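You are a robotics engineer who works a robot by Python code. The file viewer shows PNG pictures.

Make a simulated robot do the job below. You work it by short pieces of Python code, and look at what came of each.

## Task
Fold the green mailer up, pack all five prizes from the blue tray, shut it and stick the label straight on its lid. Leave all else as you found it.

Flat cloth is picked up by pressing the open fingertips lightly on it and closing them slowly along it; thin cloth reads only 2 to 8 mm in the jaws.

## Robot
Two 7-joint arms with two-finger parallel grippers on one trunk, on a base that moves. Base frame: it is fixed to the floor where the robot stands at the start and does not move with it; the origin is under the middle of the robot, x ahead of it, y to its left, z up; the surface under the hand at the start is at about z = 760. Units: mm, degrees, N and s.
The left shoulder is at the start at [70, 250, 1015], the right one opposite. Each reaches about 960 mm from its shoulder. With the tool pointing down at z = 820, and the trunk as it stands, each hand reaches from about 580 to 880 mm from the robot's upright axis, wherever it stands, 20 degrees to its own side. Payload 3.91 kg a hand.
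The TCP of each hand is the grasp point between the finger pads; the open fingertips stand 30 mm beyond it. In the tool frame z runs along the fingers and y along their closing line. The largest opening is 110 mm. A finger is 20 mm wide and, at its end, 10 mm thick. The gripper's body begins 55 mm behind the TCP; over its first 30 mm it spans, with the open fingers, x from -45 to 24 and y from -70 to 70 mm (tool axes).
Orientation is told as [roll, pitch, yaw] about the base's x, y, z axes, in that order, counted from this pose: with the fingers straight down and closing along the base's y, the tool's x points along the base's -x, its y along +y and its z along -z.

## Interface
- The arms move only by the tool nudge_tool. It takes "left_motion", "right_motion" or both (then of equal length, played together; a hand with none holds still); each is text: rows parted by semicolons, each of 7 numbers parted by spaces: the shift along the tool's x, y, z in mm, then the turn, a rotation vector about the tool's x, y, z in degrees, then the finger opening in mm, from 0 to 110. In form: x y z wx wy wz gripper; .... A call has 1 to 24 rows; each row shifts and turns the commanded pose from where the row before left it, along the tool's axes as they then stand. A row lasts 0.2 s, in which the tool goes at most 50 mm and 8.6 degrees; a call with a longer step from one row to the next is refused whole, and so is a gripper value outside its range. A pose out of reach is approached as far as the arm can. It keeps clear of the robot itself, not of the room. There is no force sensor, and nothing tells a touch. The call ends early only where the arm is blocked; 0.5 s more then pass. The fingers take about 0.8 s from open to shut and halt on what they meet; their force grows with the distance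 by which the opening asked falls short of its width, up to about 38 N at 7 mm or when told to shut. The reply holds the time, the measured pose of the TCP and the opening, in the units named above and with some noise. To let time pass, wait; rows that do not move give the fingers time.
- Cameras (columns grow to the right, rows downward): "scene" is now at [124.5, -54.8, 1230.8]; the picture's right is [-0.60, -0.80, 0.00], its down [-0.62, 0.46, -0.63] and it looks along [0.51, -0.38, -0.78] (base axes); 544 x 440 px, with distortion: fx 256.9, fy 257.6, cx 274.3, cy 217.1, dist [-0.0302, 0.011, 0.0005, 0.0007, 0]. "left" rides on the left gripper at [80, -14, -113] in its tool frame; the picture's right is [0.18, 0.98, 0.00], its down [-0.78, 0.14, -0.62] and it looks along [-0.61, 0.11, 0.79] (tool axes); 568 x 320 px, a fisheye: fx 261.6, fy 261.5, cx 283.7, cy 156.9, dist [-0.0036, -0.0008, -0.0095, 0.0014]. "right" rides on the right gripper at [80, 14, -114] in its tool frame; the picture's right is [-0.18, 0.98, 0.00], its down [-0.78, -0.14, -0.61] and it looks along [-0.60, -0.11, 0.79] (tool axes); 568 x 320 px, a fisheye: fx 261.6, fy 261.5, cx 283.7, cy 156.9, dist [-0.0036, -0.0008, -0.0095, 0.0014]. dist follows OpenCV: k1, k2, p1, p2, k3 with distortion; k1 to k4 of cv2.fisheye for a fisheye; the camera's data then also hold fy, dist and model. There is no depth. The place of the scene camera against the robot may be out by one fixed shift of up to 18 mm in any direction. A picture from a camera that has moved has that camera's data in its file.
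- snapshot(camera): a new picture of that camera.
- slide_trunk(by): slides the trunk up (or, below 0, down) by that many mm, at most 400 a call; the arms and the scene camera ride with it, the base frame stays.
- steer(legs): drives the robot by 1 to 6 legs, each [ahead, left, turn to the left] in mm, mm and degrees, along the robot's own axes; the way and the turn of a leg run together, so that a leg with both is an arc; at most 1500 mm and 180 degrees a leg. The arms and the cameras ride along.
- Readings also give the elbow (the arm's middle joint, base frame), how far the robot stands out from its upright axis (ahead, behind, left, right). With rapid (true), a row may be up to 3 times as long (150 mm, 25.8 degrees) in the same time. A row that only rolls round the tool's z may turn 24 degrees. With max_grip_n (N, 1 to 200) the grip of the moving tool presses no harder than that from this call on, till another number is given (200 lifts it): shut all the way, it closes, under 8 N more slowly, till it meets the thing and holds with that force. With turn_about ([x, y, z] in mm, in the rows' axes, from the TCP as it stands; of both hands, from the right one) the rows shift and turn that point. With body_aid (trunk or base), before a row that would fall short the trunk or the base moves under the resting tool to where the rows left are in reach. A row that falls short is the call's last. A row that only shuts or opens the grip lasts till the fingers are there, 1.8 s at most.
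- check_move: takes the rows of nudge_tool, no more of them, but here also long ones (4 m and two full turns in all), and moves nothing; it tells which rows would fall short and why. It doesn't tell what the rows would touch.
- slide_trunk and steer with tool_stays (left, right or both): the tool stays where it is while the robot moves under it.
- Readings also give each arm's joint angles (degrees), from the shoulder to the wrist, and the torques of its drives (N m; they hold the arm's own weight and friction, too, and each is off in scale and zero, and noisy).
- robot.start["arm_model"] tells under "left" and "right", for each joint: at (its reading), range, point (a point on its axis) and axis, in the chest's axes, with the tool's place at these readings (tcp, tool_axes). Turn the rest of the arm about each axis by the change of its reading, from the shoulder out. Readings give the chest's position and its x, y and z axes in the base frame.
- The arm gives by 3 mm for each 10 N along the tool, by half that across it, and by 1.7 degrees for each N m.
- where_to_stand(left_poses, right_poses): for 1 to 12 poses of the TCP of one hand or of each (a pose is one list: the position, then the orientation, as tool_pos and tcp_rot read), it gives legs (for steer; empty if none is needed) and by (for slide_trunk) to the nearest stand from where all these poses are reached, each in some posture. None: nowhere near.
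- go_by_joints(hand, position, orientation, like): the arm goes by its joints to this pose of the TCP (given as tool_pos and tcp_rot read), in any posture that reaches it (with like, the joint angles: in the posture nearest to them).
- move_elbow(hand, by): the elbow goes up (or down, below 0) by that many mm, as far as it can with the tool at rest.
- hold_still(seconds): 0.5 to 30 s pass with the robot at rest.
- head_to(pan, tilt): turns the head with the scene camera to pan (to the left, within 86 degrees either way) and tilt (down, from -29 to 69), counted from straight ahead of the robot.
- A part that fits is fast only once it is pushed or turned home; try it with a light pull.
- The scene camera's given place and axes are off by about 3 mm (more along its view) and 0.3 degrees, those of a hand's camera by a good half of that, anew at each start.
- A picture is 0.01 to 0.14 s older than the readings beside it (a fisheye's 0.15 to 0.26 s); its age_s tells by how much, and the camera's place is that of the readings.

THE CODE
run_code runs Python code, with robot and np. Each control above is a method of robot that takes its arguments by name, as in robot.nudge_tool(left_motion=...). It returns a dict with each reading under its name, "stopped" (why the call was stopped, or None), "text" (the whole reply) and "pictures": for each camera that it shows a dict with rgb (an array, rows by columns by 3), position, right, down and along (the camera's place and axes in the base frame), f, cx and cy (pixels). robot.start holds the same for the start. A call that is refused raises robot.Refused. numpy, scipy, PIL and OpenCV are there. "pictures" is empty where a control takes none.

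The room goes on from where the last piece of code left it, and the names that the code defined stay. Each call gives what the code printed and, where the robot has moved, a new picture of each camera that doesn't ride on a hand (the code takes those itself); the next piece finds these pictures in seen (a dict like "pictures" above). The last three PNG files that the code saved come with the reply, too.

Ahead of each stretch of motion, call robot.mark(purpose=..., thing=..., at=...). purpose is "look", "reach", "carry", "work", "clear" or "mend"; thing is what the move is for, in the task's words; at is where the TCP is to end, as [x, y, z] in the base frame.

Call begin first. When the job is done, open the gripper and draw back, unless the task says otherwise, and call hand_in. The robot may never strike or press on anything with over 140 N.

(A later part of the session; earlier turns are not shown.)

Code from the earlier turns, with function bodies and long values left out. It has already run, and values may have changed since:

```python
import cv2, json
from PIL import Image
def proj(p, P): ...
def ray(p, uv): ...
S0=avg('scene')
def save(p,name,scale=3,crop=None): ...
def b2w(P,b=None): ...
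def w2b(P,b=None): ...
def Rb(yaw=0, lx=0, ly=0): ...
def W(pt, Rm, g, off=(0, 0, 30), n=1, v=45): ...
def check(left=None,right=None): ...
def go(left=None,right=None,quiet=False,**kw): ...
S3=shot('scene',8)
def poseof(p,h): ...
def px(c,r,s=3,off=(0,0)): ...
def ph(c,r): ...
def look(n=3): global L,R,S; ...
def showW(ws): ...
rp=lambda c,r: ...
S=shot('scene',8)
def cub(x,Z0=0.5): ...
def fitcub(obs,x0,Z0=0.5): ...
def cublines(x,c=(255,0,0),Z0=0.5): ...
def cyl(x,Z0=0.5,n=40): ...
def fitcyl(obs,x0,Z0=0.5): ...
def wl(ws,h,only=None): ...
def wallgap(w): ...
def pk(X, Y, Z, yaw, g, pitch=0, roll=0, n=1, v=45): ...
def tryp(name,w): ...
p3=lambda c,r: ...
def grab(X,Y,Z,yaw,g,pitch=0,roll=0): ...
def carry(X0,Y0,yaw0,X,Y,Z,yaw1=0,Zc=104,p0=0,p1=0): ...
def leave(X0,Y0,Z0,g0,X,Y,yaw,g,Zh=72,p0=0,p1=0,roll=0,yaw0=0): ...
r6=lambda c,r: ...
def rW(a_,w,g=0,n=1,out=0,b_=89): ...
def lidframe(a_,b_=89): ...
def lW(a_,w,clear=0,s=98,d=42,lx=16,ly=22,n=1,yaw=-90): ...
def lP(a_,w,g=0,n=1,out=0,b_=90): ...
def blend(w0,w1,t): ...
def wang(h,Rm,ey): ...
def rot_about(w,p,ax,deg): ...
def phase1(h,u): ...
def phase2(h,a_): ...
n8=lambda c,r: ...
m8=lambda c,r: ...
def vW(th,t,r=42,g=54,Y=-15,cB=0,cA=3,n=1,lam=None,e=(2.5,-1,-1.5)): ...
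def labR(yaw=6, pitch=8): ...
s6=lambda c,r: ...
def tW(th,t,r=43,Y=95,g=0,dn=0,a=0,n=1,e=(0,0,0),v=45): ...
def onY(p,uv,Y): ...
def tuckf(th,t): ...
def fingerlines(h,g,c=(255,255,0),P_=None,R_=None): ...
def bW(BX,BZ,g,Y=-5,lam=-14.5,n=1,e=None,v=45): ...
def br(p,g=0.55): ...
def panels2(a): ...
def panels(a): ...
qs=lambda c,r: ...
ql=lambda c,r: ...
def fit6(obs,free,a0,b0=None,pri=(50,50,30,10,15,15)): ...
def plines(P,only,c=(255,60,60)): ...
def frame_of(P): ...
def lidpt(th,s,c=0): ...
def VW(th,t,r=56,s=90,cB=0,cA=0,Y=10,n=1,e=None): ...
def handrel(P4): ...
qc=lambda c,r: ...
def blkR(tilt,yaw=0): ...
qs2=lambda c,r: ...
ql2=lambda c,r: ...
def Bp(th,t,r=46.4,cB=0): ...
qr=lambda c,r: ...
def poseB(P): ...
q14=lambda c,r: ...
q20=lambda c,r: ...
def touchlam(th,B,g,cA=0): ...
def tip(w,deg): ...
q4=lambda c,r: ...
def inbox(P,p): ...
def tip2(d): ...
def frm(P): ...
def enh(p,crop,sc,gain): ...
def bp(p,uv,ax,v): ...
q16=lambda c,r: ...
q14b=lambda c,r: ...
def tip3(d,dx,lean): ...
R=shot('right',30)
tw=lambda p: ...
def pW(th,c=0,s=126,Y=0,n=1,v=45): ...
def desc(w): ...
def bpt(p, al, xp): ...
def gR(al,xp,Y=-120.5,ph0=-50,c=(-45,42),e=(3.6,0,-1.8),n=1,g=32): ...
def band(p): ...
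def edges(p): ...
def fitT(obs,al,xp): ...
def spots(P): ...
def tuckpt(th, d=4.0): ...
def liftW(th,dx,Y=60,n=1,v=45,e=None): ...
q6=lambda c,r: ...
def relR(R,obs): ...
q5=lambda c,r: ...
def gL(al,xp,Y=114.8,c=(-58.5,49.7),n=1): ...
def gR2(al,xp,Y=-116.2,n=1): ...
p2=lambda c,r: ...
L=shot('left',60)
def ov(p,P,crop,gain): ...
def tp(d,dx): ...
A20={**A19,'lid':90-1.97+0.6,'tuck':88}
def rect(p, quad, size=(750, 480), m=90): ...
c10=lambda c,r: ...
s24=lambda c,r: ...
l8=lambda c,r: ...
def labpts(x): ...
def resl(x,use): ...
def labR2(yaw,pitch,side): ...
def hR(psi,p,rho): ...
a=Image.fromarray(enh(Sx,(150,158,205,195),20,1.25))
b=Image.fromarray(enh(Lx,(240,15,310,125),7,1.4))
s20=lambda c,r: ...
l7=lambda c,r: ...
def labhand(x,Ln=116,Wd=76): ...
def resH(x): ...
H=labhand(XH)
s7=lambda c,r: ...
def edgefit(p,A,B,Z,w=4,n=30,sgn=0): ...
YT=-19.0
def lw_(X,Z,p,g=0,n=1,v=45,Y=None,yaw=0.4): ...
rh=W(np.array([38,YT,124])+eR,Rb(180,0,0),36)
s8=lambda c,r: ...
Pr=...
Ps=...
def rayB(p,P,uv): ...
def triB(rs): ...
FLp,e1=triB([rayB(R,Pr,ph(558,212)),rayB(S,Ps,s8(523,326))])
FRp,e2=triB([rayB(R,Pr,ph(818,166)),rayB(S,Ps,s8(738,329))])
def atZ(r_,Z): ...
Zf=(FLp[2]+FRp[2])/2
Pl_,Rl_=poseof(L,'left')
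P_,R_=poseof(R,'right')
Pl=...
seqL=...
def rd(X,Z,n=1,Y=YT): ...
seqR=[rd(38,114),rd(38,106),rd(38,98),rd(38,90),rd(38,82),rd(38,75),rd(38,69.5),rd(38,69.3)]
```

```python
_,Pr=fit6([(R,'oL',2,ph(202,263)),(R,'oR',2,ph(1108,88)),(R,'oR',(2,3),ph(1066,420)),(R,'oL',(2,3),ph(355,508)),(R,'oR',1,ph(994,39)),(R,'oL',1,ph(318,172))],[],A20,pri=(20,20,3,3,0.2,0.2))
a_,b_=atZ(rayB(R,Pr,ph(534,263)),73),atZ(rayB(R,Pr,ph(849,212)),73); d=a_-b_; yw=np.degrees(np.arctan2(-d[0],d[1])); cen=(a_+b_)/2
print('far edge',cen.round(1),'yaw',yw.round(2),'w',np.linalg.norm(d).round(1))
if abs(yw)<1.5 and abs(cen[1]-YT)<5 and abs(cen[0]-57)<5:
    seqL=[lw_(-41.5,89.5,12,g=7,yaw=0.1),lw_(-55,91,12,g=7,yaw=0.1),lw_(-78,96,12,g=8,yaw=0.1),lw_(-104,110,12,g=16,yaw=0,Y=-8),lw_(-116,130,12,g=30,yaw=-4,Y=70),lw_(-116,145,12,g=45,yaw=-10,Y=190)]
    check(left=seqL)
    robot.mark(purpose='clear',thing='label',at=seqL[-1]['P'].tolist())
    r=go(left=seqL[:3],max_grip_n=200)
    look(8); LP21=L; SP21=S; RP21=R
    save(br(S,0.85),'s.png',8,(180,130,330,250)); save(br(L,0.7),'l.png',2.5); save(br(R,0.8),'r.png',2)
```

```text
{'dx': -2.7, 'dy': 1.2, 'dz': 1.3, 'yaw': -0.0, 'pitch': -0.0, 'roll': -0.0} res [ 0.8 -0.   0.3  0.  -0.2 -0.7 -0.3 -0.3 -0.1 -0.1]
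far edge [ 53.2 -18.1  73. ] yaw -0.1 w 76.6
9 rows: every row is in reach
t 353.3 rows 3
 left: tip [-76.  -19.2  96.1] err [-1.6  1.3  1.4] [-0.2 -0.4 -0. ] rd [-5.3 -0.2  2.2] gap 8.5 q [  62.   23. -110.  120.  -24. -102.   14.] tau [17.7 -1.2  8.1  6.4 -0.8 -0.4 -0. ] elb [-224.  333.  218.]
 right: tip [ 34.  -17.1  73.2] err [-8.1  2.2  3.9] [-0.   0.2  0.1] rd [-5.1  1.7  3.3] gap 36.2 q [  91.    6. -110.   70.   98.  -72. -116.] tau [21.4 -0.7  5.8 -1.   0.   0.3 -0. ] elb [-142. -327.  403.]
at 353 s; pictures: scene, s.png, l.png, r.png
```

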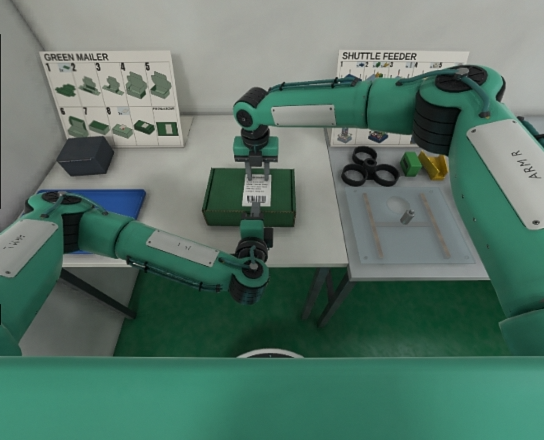

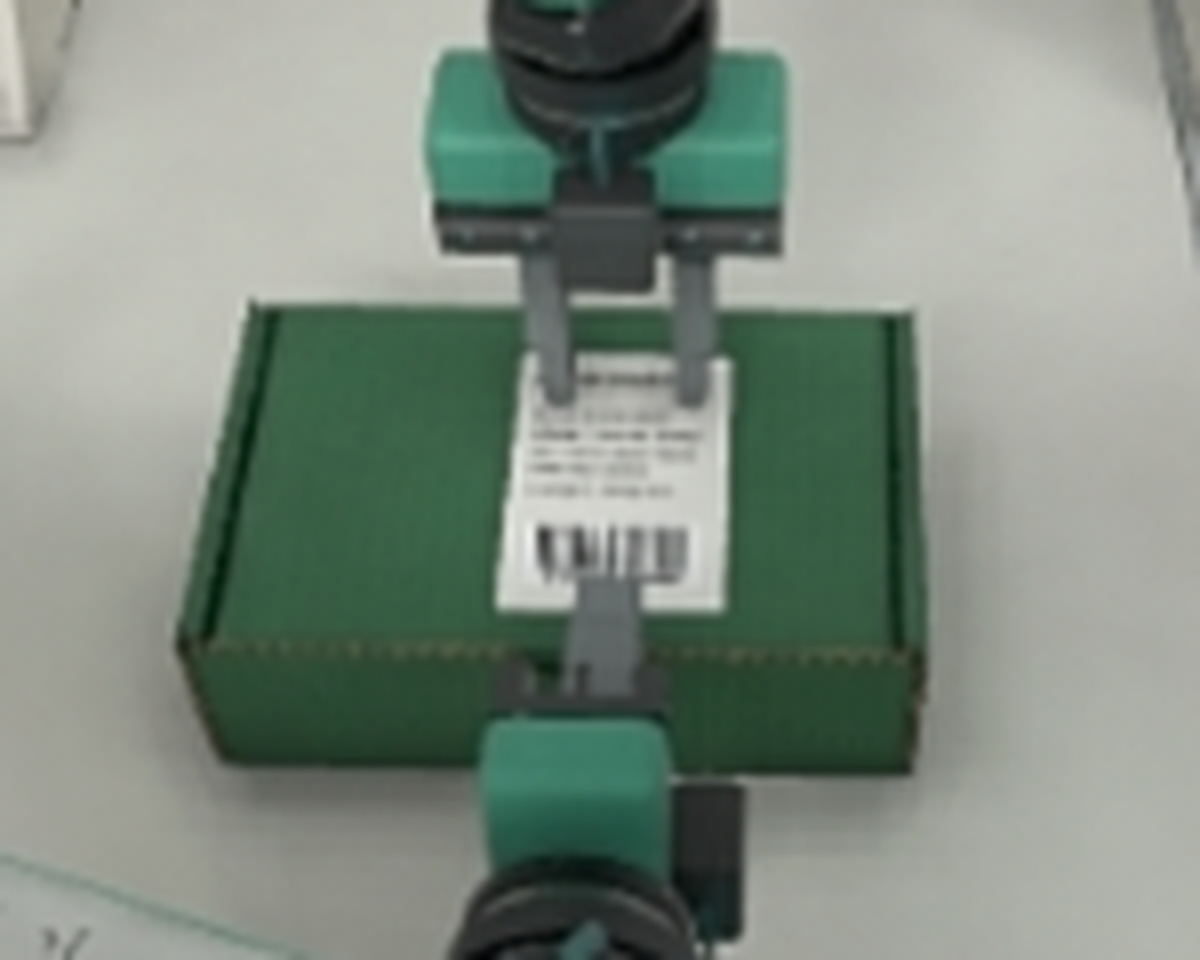

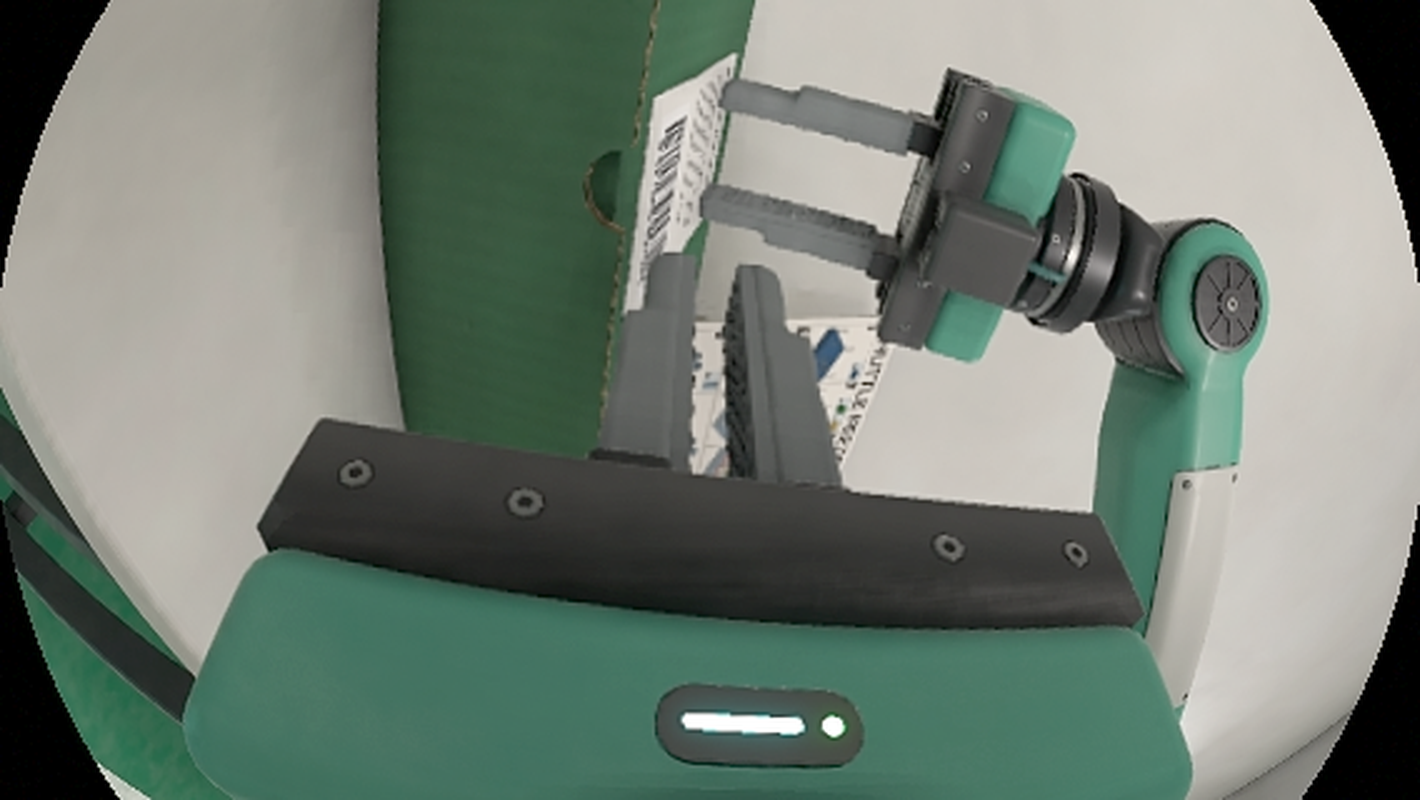

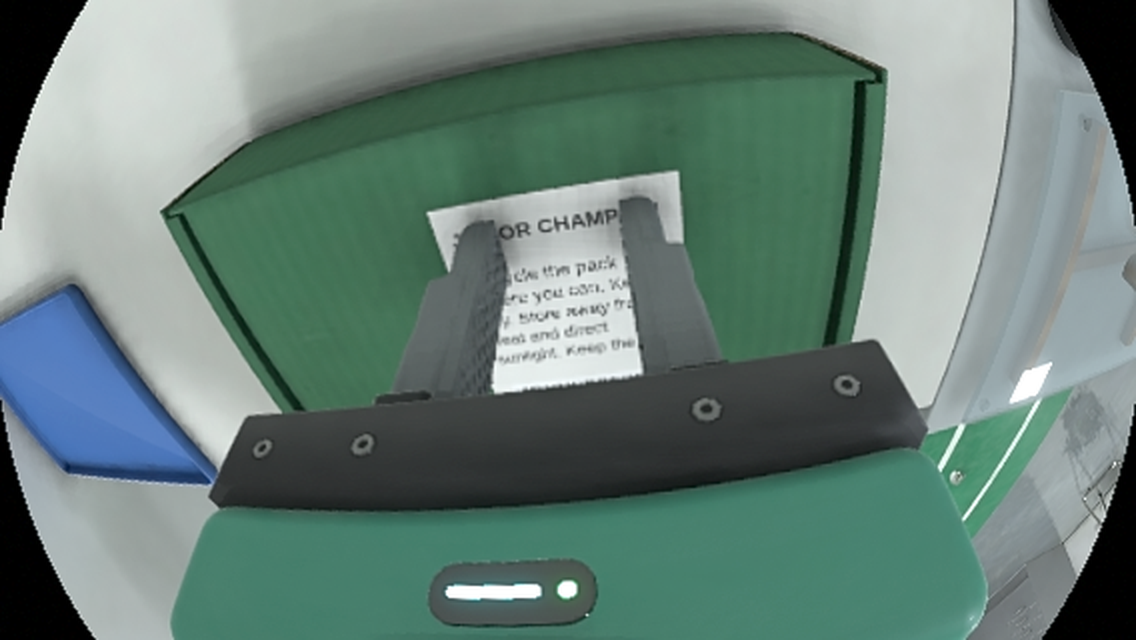

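```python
def surf(X): return 73.7-(77.5-X)*0.0325
ws=[rd(38,67.2)]; Xp=38
for X in(9,-20,-48):
    ws+=[rd(Xp-3,80),rd(X+2,79),rd(X,surf(X)-5.7),rd(X,surf(X)-5.9)]; Xp=X
check(left=seqL[3:],right=ws)
robot.mark(purpose='work',thing='label',at=ws[-1]['P'].tolist())
r=go(left=seqL[3:],right=ws)
look(6); LP22=L; SP22=S; RP22=R
save(br(S,0.85),'s.png',8,(180,130,330,250)); save(br(L,0.7),'l.png',2); save(br(R,0.8),'r.png',2.5)
```

```text
13 rows: every row is in reach
t 357.0 rows 13
 left: tip [-117.7  191.5  140.7] err [-5.3  0.6 -3. ] [ 0.  -0.3 -0. ] rd [-7.6 -0.9 -4.6] gap 44.7 q [  75.   67. -124.  139.  -39.  -69.   21.] tau [10.8  2.6  6.5  6.1 -0.9 -0.4  0.1] elb [-394.  553.  344.]
 right: tip [-51.  -17.2  69.7] err [-7.2  2.1  6. ] [-0.1 -0.   0.1] rd [-3.3  1.3  6.7] gap 36.1 q [  93.   10. -111.   88.   94.  -69. -102.] tau [17.7 -0.6  4.9 -0.5  0.1  0.3 -0. ] elb [-139. -354.  416.]
at 357 s; pictures: scene, s.png, l.png, r.png
```

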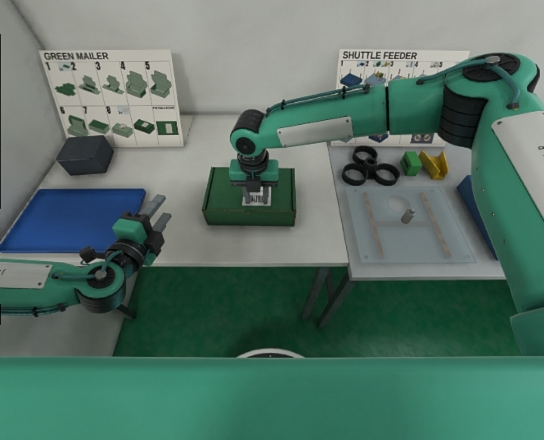

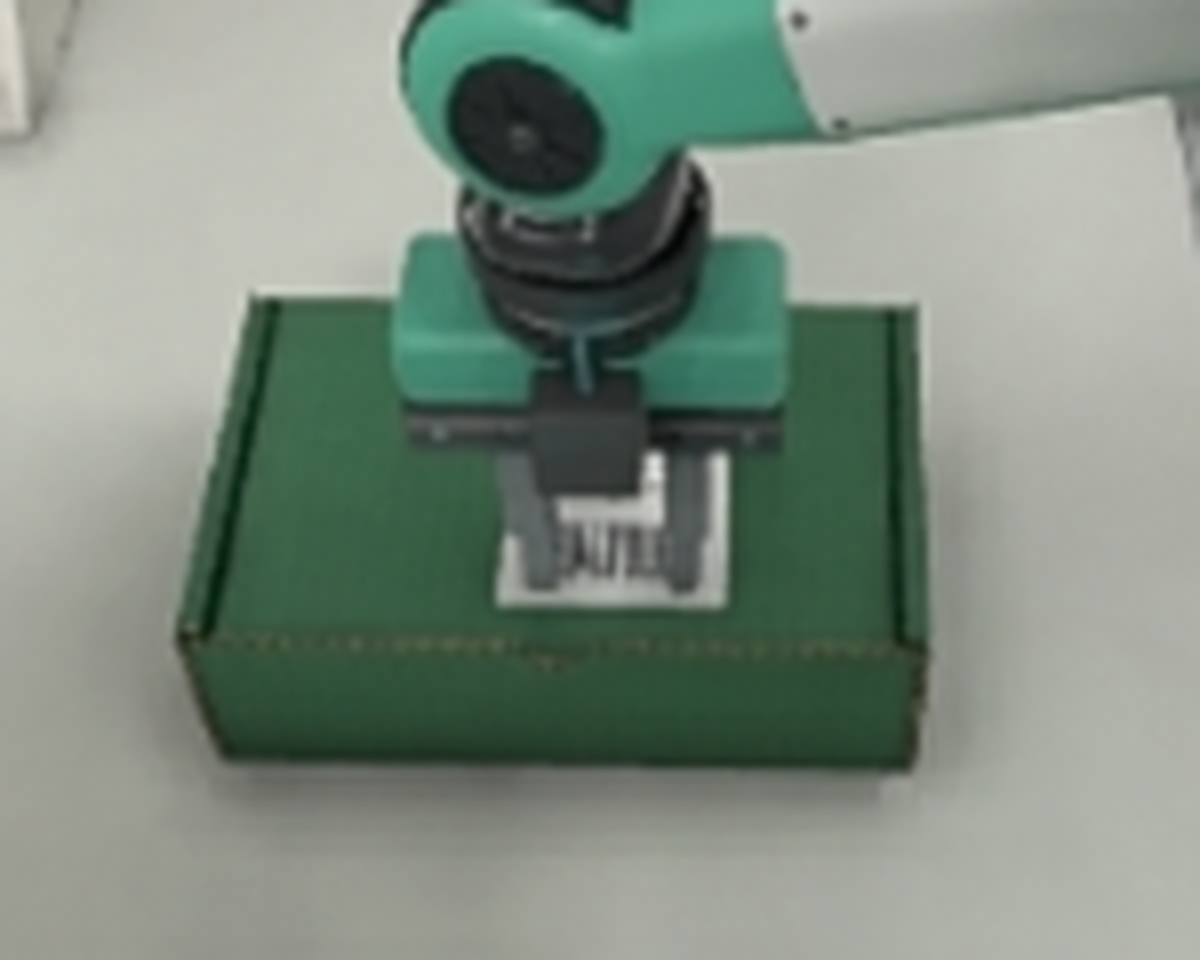

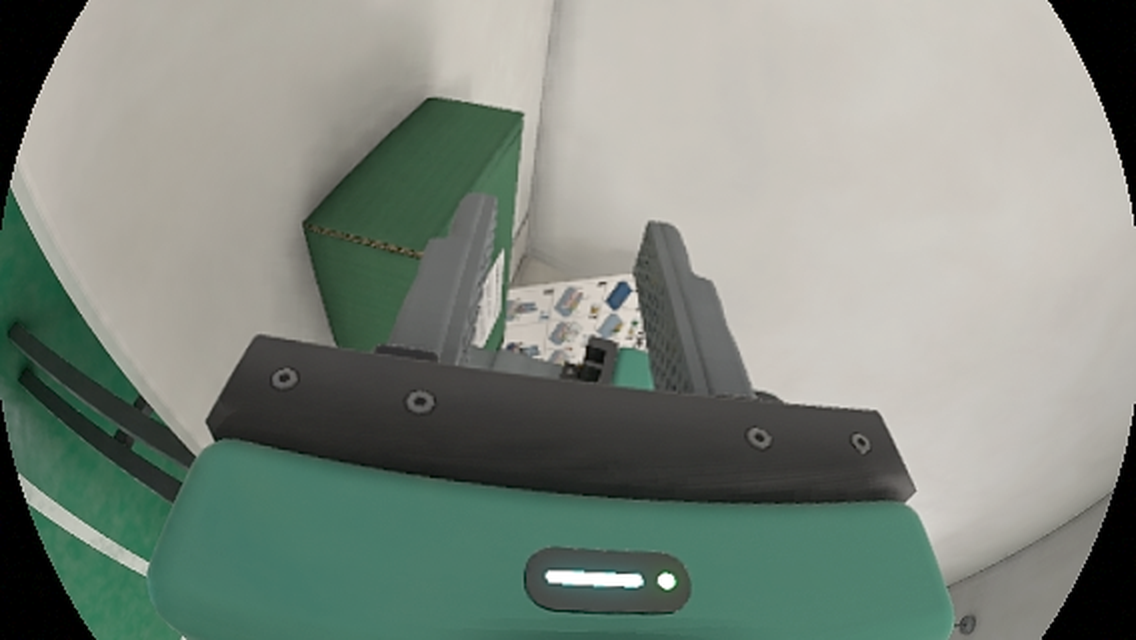

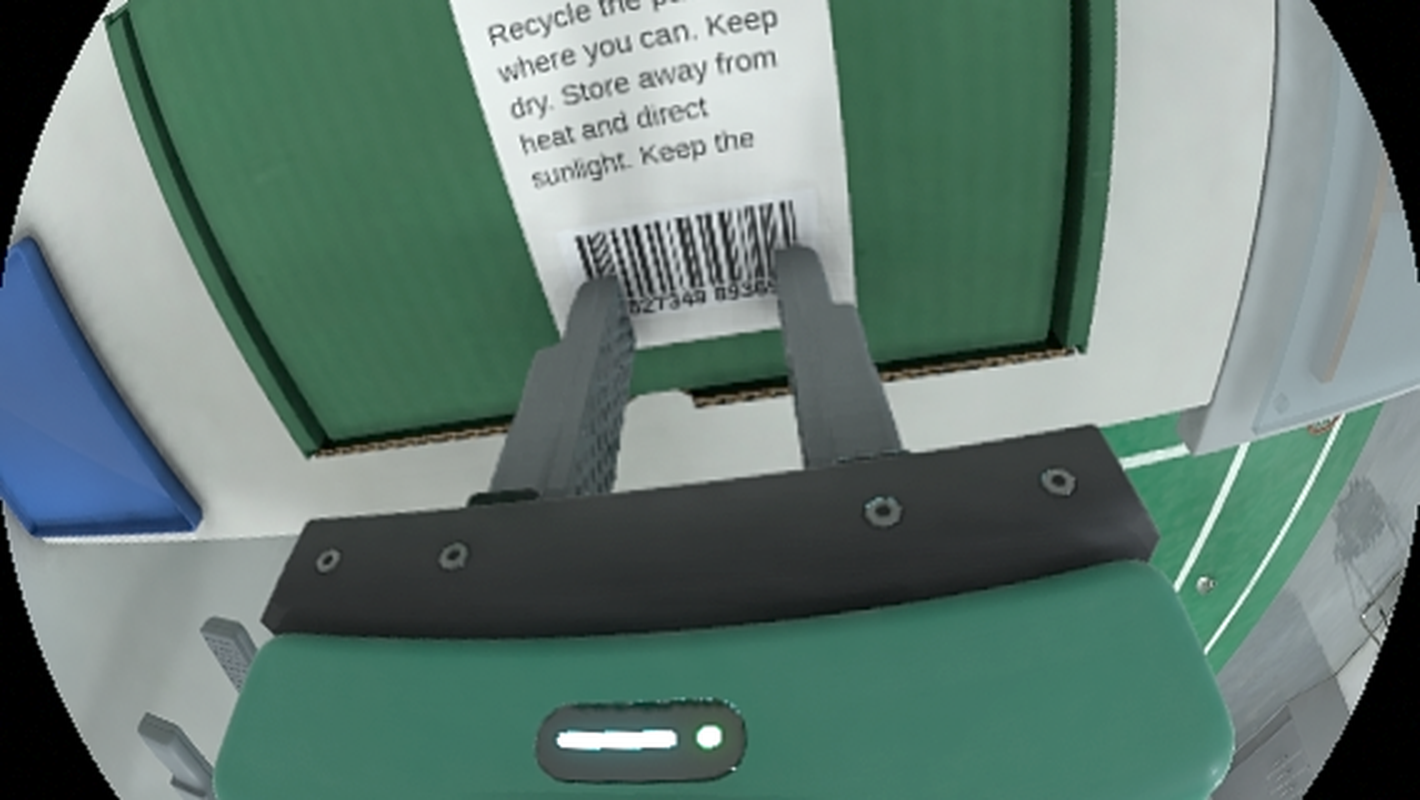

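```python
ws=[W(np.array([-44,-19.5,95]),Rb(180,0,0),38),W(np.array([-40,-50,150]),Rb(176,0,0),55),W(np.array([-35,-150,195]),Rb(168,0,0),80)]
robot.mark(purpose='clear',thing='green mailer',at=ws[-1]['P'].tolist())
r=go(right=ws)
look(12); LP23=L; SP23=S; RP23=R
save(br(S,0.85),'s.png',8,(180,130,330,250)); save(br(L,0.7),'l.png',2); save(br(R,0.8),'r.png',2.5)
```

```text
t 358.7 rows 6
 left: tip [-117.2  191.1  140.8] err [-4.8  0.2 -2.8] [ 0.1 -0.2 -0. ] rd [-7.1 -1.4 -4.3] gap 44.7 q [  74.   67. -124.  139.  -40.  -69.   22.] tau [11.   2.9  7.   6.8 -0.8 -0.5  0. ] elb [-396.  551.  343.]
 right: tip [ -41.3 -146.9  195.4] err [-6.3  3.   0.4] [ 0.2  0.1 -0. ] rd [-3.2  1.9  1.5] gap 79.5 q [ 105.   29. -108.  101.  101.  -77.  -98.] tau [22.2 -1.   9.  -1.6  0.2 -0.1 -0. ] elb [-188. -483.  489.]
at 359 s; pictures: scene, s.png, l.png, r.png
```

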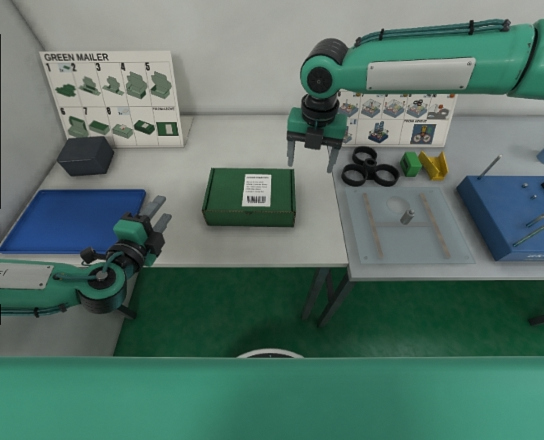

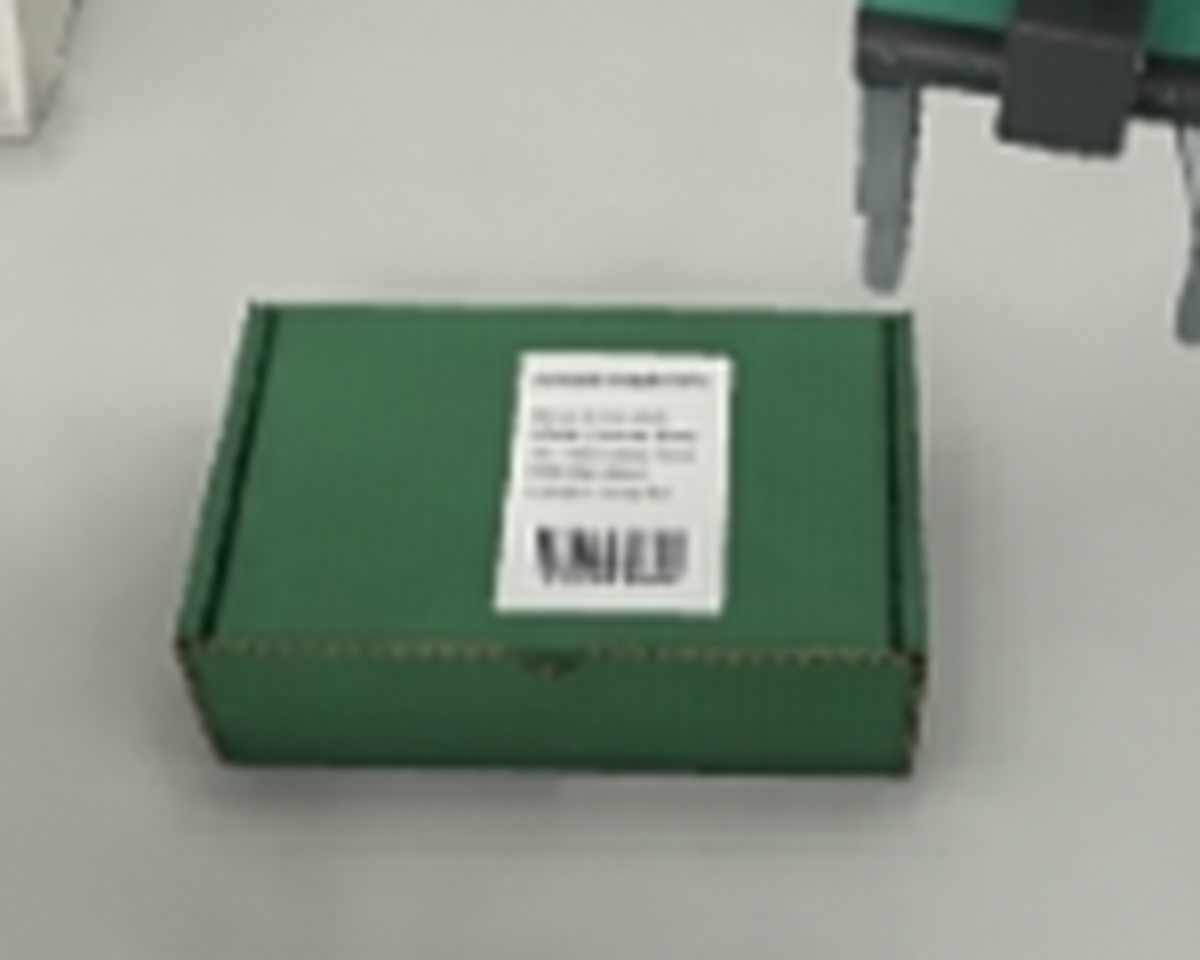

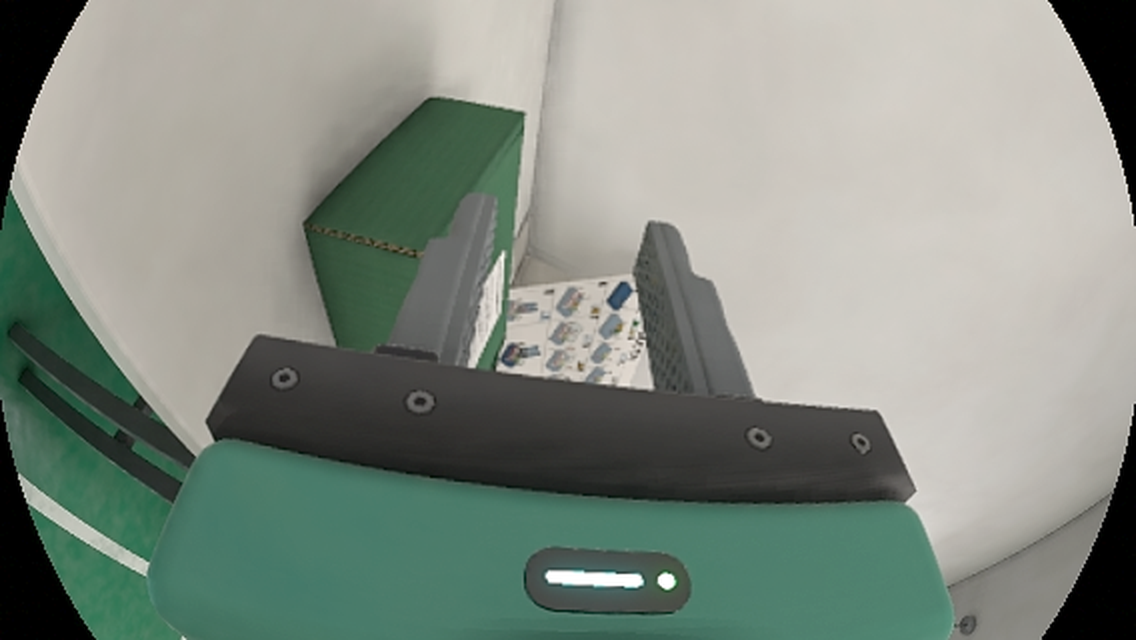

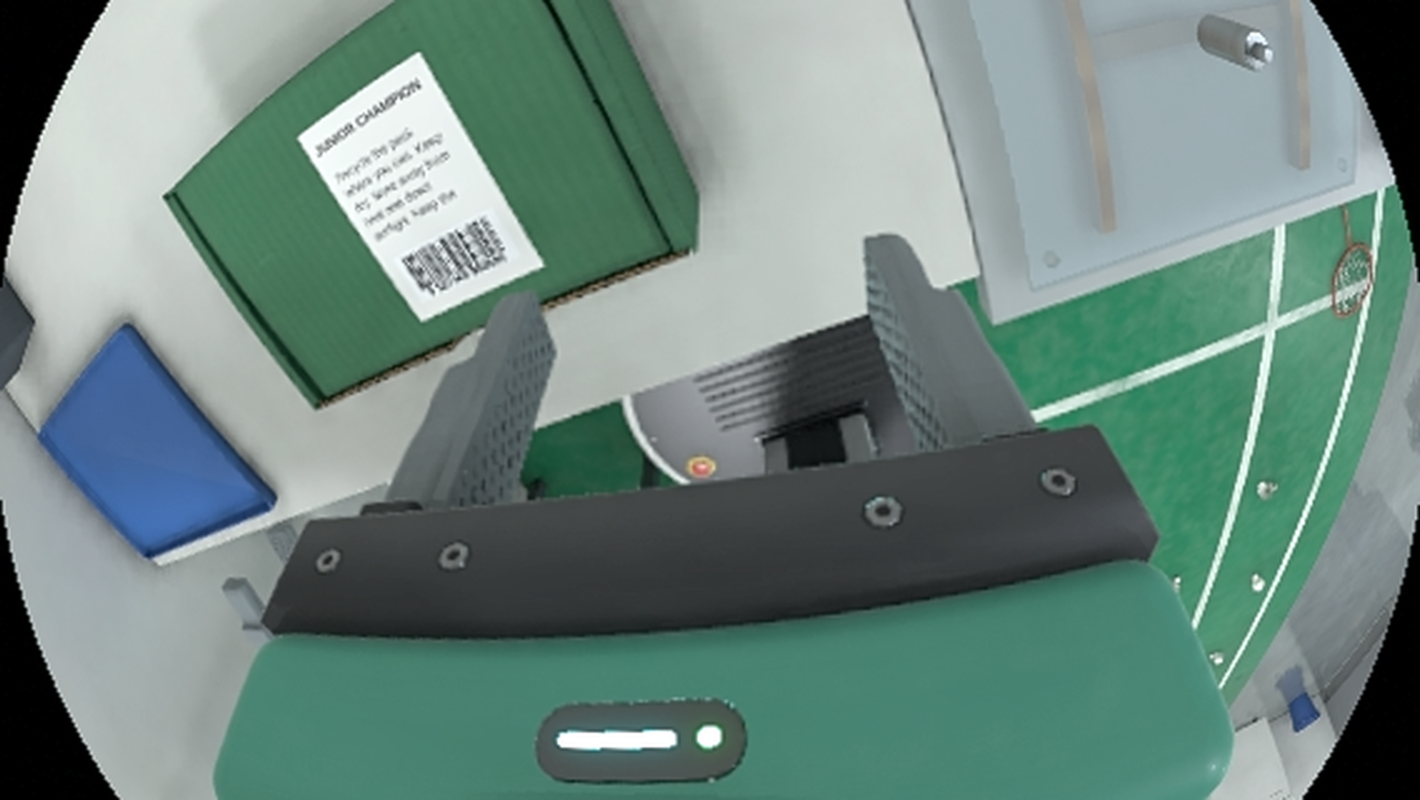

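```python
_,Pr=fit6([(R,'oL',2,ph(163,198)),(R,'oL',3,ph(316,410)),(R,'oR',3,ph(696,251)),(R,'oR',(2,3),ph(575,0)),(R,'oR',0,ph(698,192))],[],A20,pri=(20,20,2,3,0.2,0.2))
_,Ps=fit6([(S,'base',3,s8(222,764)),(S,'base',0,s8(912,775)),(S,'oL',3,s8(175,645)),(S,'oR',3,s8(928,659)),(S,'oR',2,s8(914,313)),(S,'oL',2,s8(250,301))],[],A20,pri=(20,20,0.3,3,0.1,0.1))
C={}
for k,ur,us in(('FL',(296,138),(521,351)),('FR',(419,52),(734,357)),('NR',(544,266),(723,613)),('NL',(422,322),(494,609))):
    C[k],e=triB([rayB(R,Pr,ph(*ur)),rayB(S,Ps,s8(*us))]); print(k,C[k].round(1),e,'lid there',round(surf(C[k][0]),1))
d=(C['FL']+C['FR']-C['NL']-C['NR'])/2; print('centre',np.mean(list(C.values()),0).round(1),'angle',np.degrees(np.arctan2(d[1],d[0])).round(2),'len',np.linalg.norm(d).round(1))
old=[k for k in('S28','S29','S30','Sbefore','SN','SD') if np.linalg.norm(np.asarray(globals()[k]['position'])-np.asarray(S['position']))<25]; print(old)
a=np.asarray(globals()[old[0]]['rgb']).astype(np.uint8)[30:290]; b=np.asarray(S['rgb']).astype(np.uint8)[30:290]
Image.fromarray(np.vstack([a,b])).resize((1088,1040),Image.LANCZOS).save('a.png')
save(S0,'b.png',2)
```

```text
{'dx': -2.8, 'dy': -0.4, 'dz': 1.7, 'yaw': 0.2, 'pitch': -0.0, 'roll': 0.0} res [ 0.2 -0.6  0.7 -0.1 -0.1 -0.3 -0.3 -0.1  0.5]
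{'dx': 0.1, 'dy': -0.2, 'dz': 0.0, 'yaw': 0.1, 'pitch': 0.0, 'roll': 0.0} res [ 0.2  0.1 -0.3  0.2  0.   0.1 -0.  -0.1 -0.  -0.2  0.2 -0. ]
FL [53.7 20.  75.1] [0.5, 0.5] lid there 72.9
FR [ 52.9 -57.3  75.2] [0.2, 0.2] lid there 72.9
NR [-60.7 -56.1  70.7] [0.2, 0.2] lid there 69.2
NL [-60.8  20.3  70.5] [0.3, 0.3] lid there 69.2
centre [ -3.7 -18.3  72.9] angle -0.39 len 114.2
[]
Traceback (most recent call last):
  File "code320", line 8, in <module>
    a=np.asarray(globals()[old[0]]['rgb']).astype(np.uint8)[30:290]; b=np.asarray(S['rgb']).astype(np.uint8)[30:290]
                           ~~~^^^
IndexError: list index out of range
at 359 s; pictures: none, as the robot has not moved
```

```python
for k in('S0','S1','S2','S3','S4','S6','S10','S14','S20','S30','Sbefore','SN','SD'):
    p=globals()[k]; print(k,np.round(p['position']),np.round(p['along'],2))
print(np.round(S['position']))
def top(p,Z=0):
    X_,Y_=np.meshgrid(np.arange(330,-260,-1.25),np.arange(760,-760,-1.25),indexing='ij')
    P=b2w(np.stack([X_,Y_,np.full_like(X_,Z)],-1).reshape(-1,3)).reshape(X_.shape+(3,)); uv=proj(p,P).astype(np.float32)
    return cv2.remap(np.asarray(p['rgb']).astype(np.uint8),uv[...,0],uv[...,1],cv2.INTER_CUBIC)
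Image.fromarray(np.vstack([top(S3),top(S)])).save('a.png')
```

```text
S0 [ 124.  -55. 1231.] [ 0.51 -0.38 -0.78]
S1 [ 150.   11. 1245.] [ 0.73  0.11 -0.67]
S2 [ 114. -278. 1377.] [ 0.57 -0.04 -0.82]
S3 [ 111. -289. 1382.] [ 0.57 -0.05 -0.82]
S4 [ 114. -286. 1384.] [ 0.57 -0.05 -0.82]
S6 [ 112. -286. 1381.] [ 0.57 -0.05 -0.82]
S10 [ 112. -286. 1382.] [ 0.57 -0.05 -0.82]
S14 [ 112. -288. 1383.] [ 0.57 -0.05 -0.82]
S20 [ 114. -288. 1385.] [ 0.57 -0.05 -0.82]
S30 [ 113. -287. 1381.] [ 0.57 -0.05 -0.82]
Sbefore [ 113. -287. 1383.] [ 0.57 -0.05 -0.82]
SN [  42. -408. 1385.] [ 0.57 -0.05 -0.82]
SD [  42. -409. 1380.] [ 0.57 -0.05 -0.82]
[ -59. -401. 1381.]
at 359 s; pictures: a.png
```

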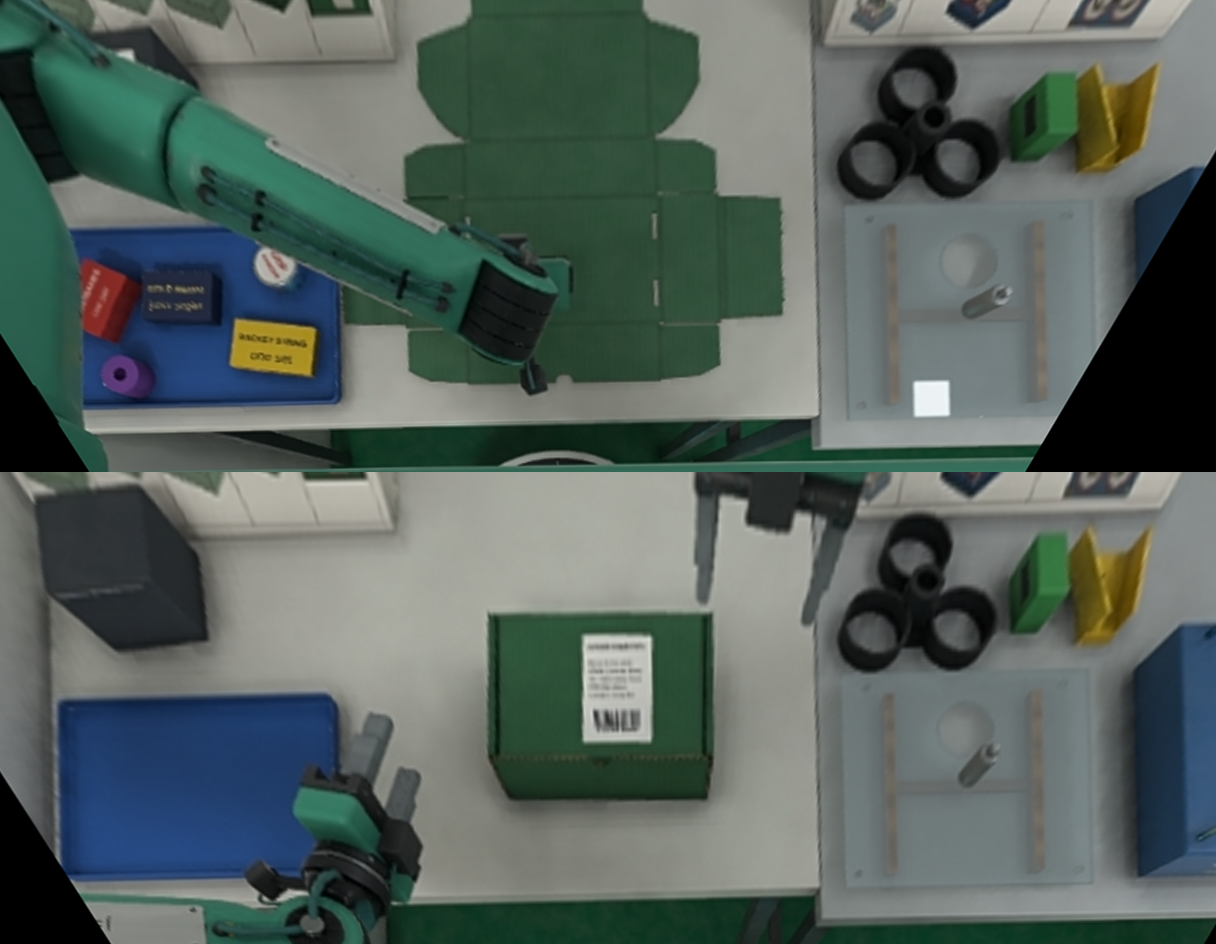

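Request:
hand_in()

```text
Handed in.
```

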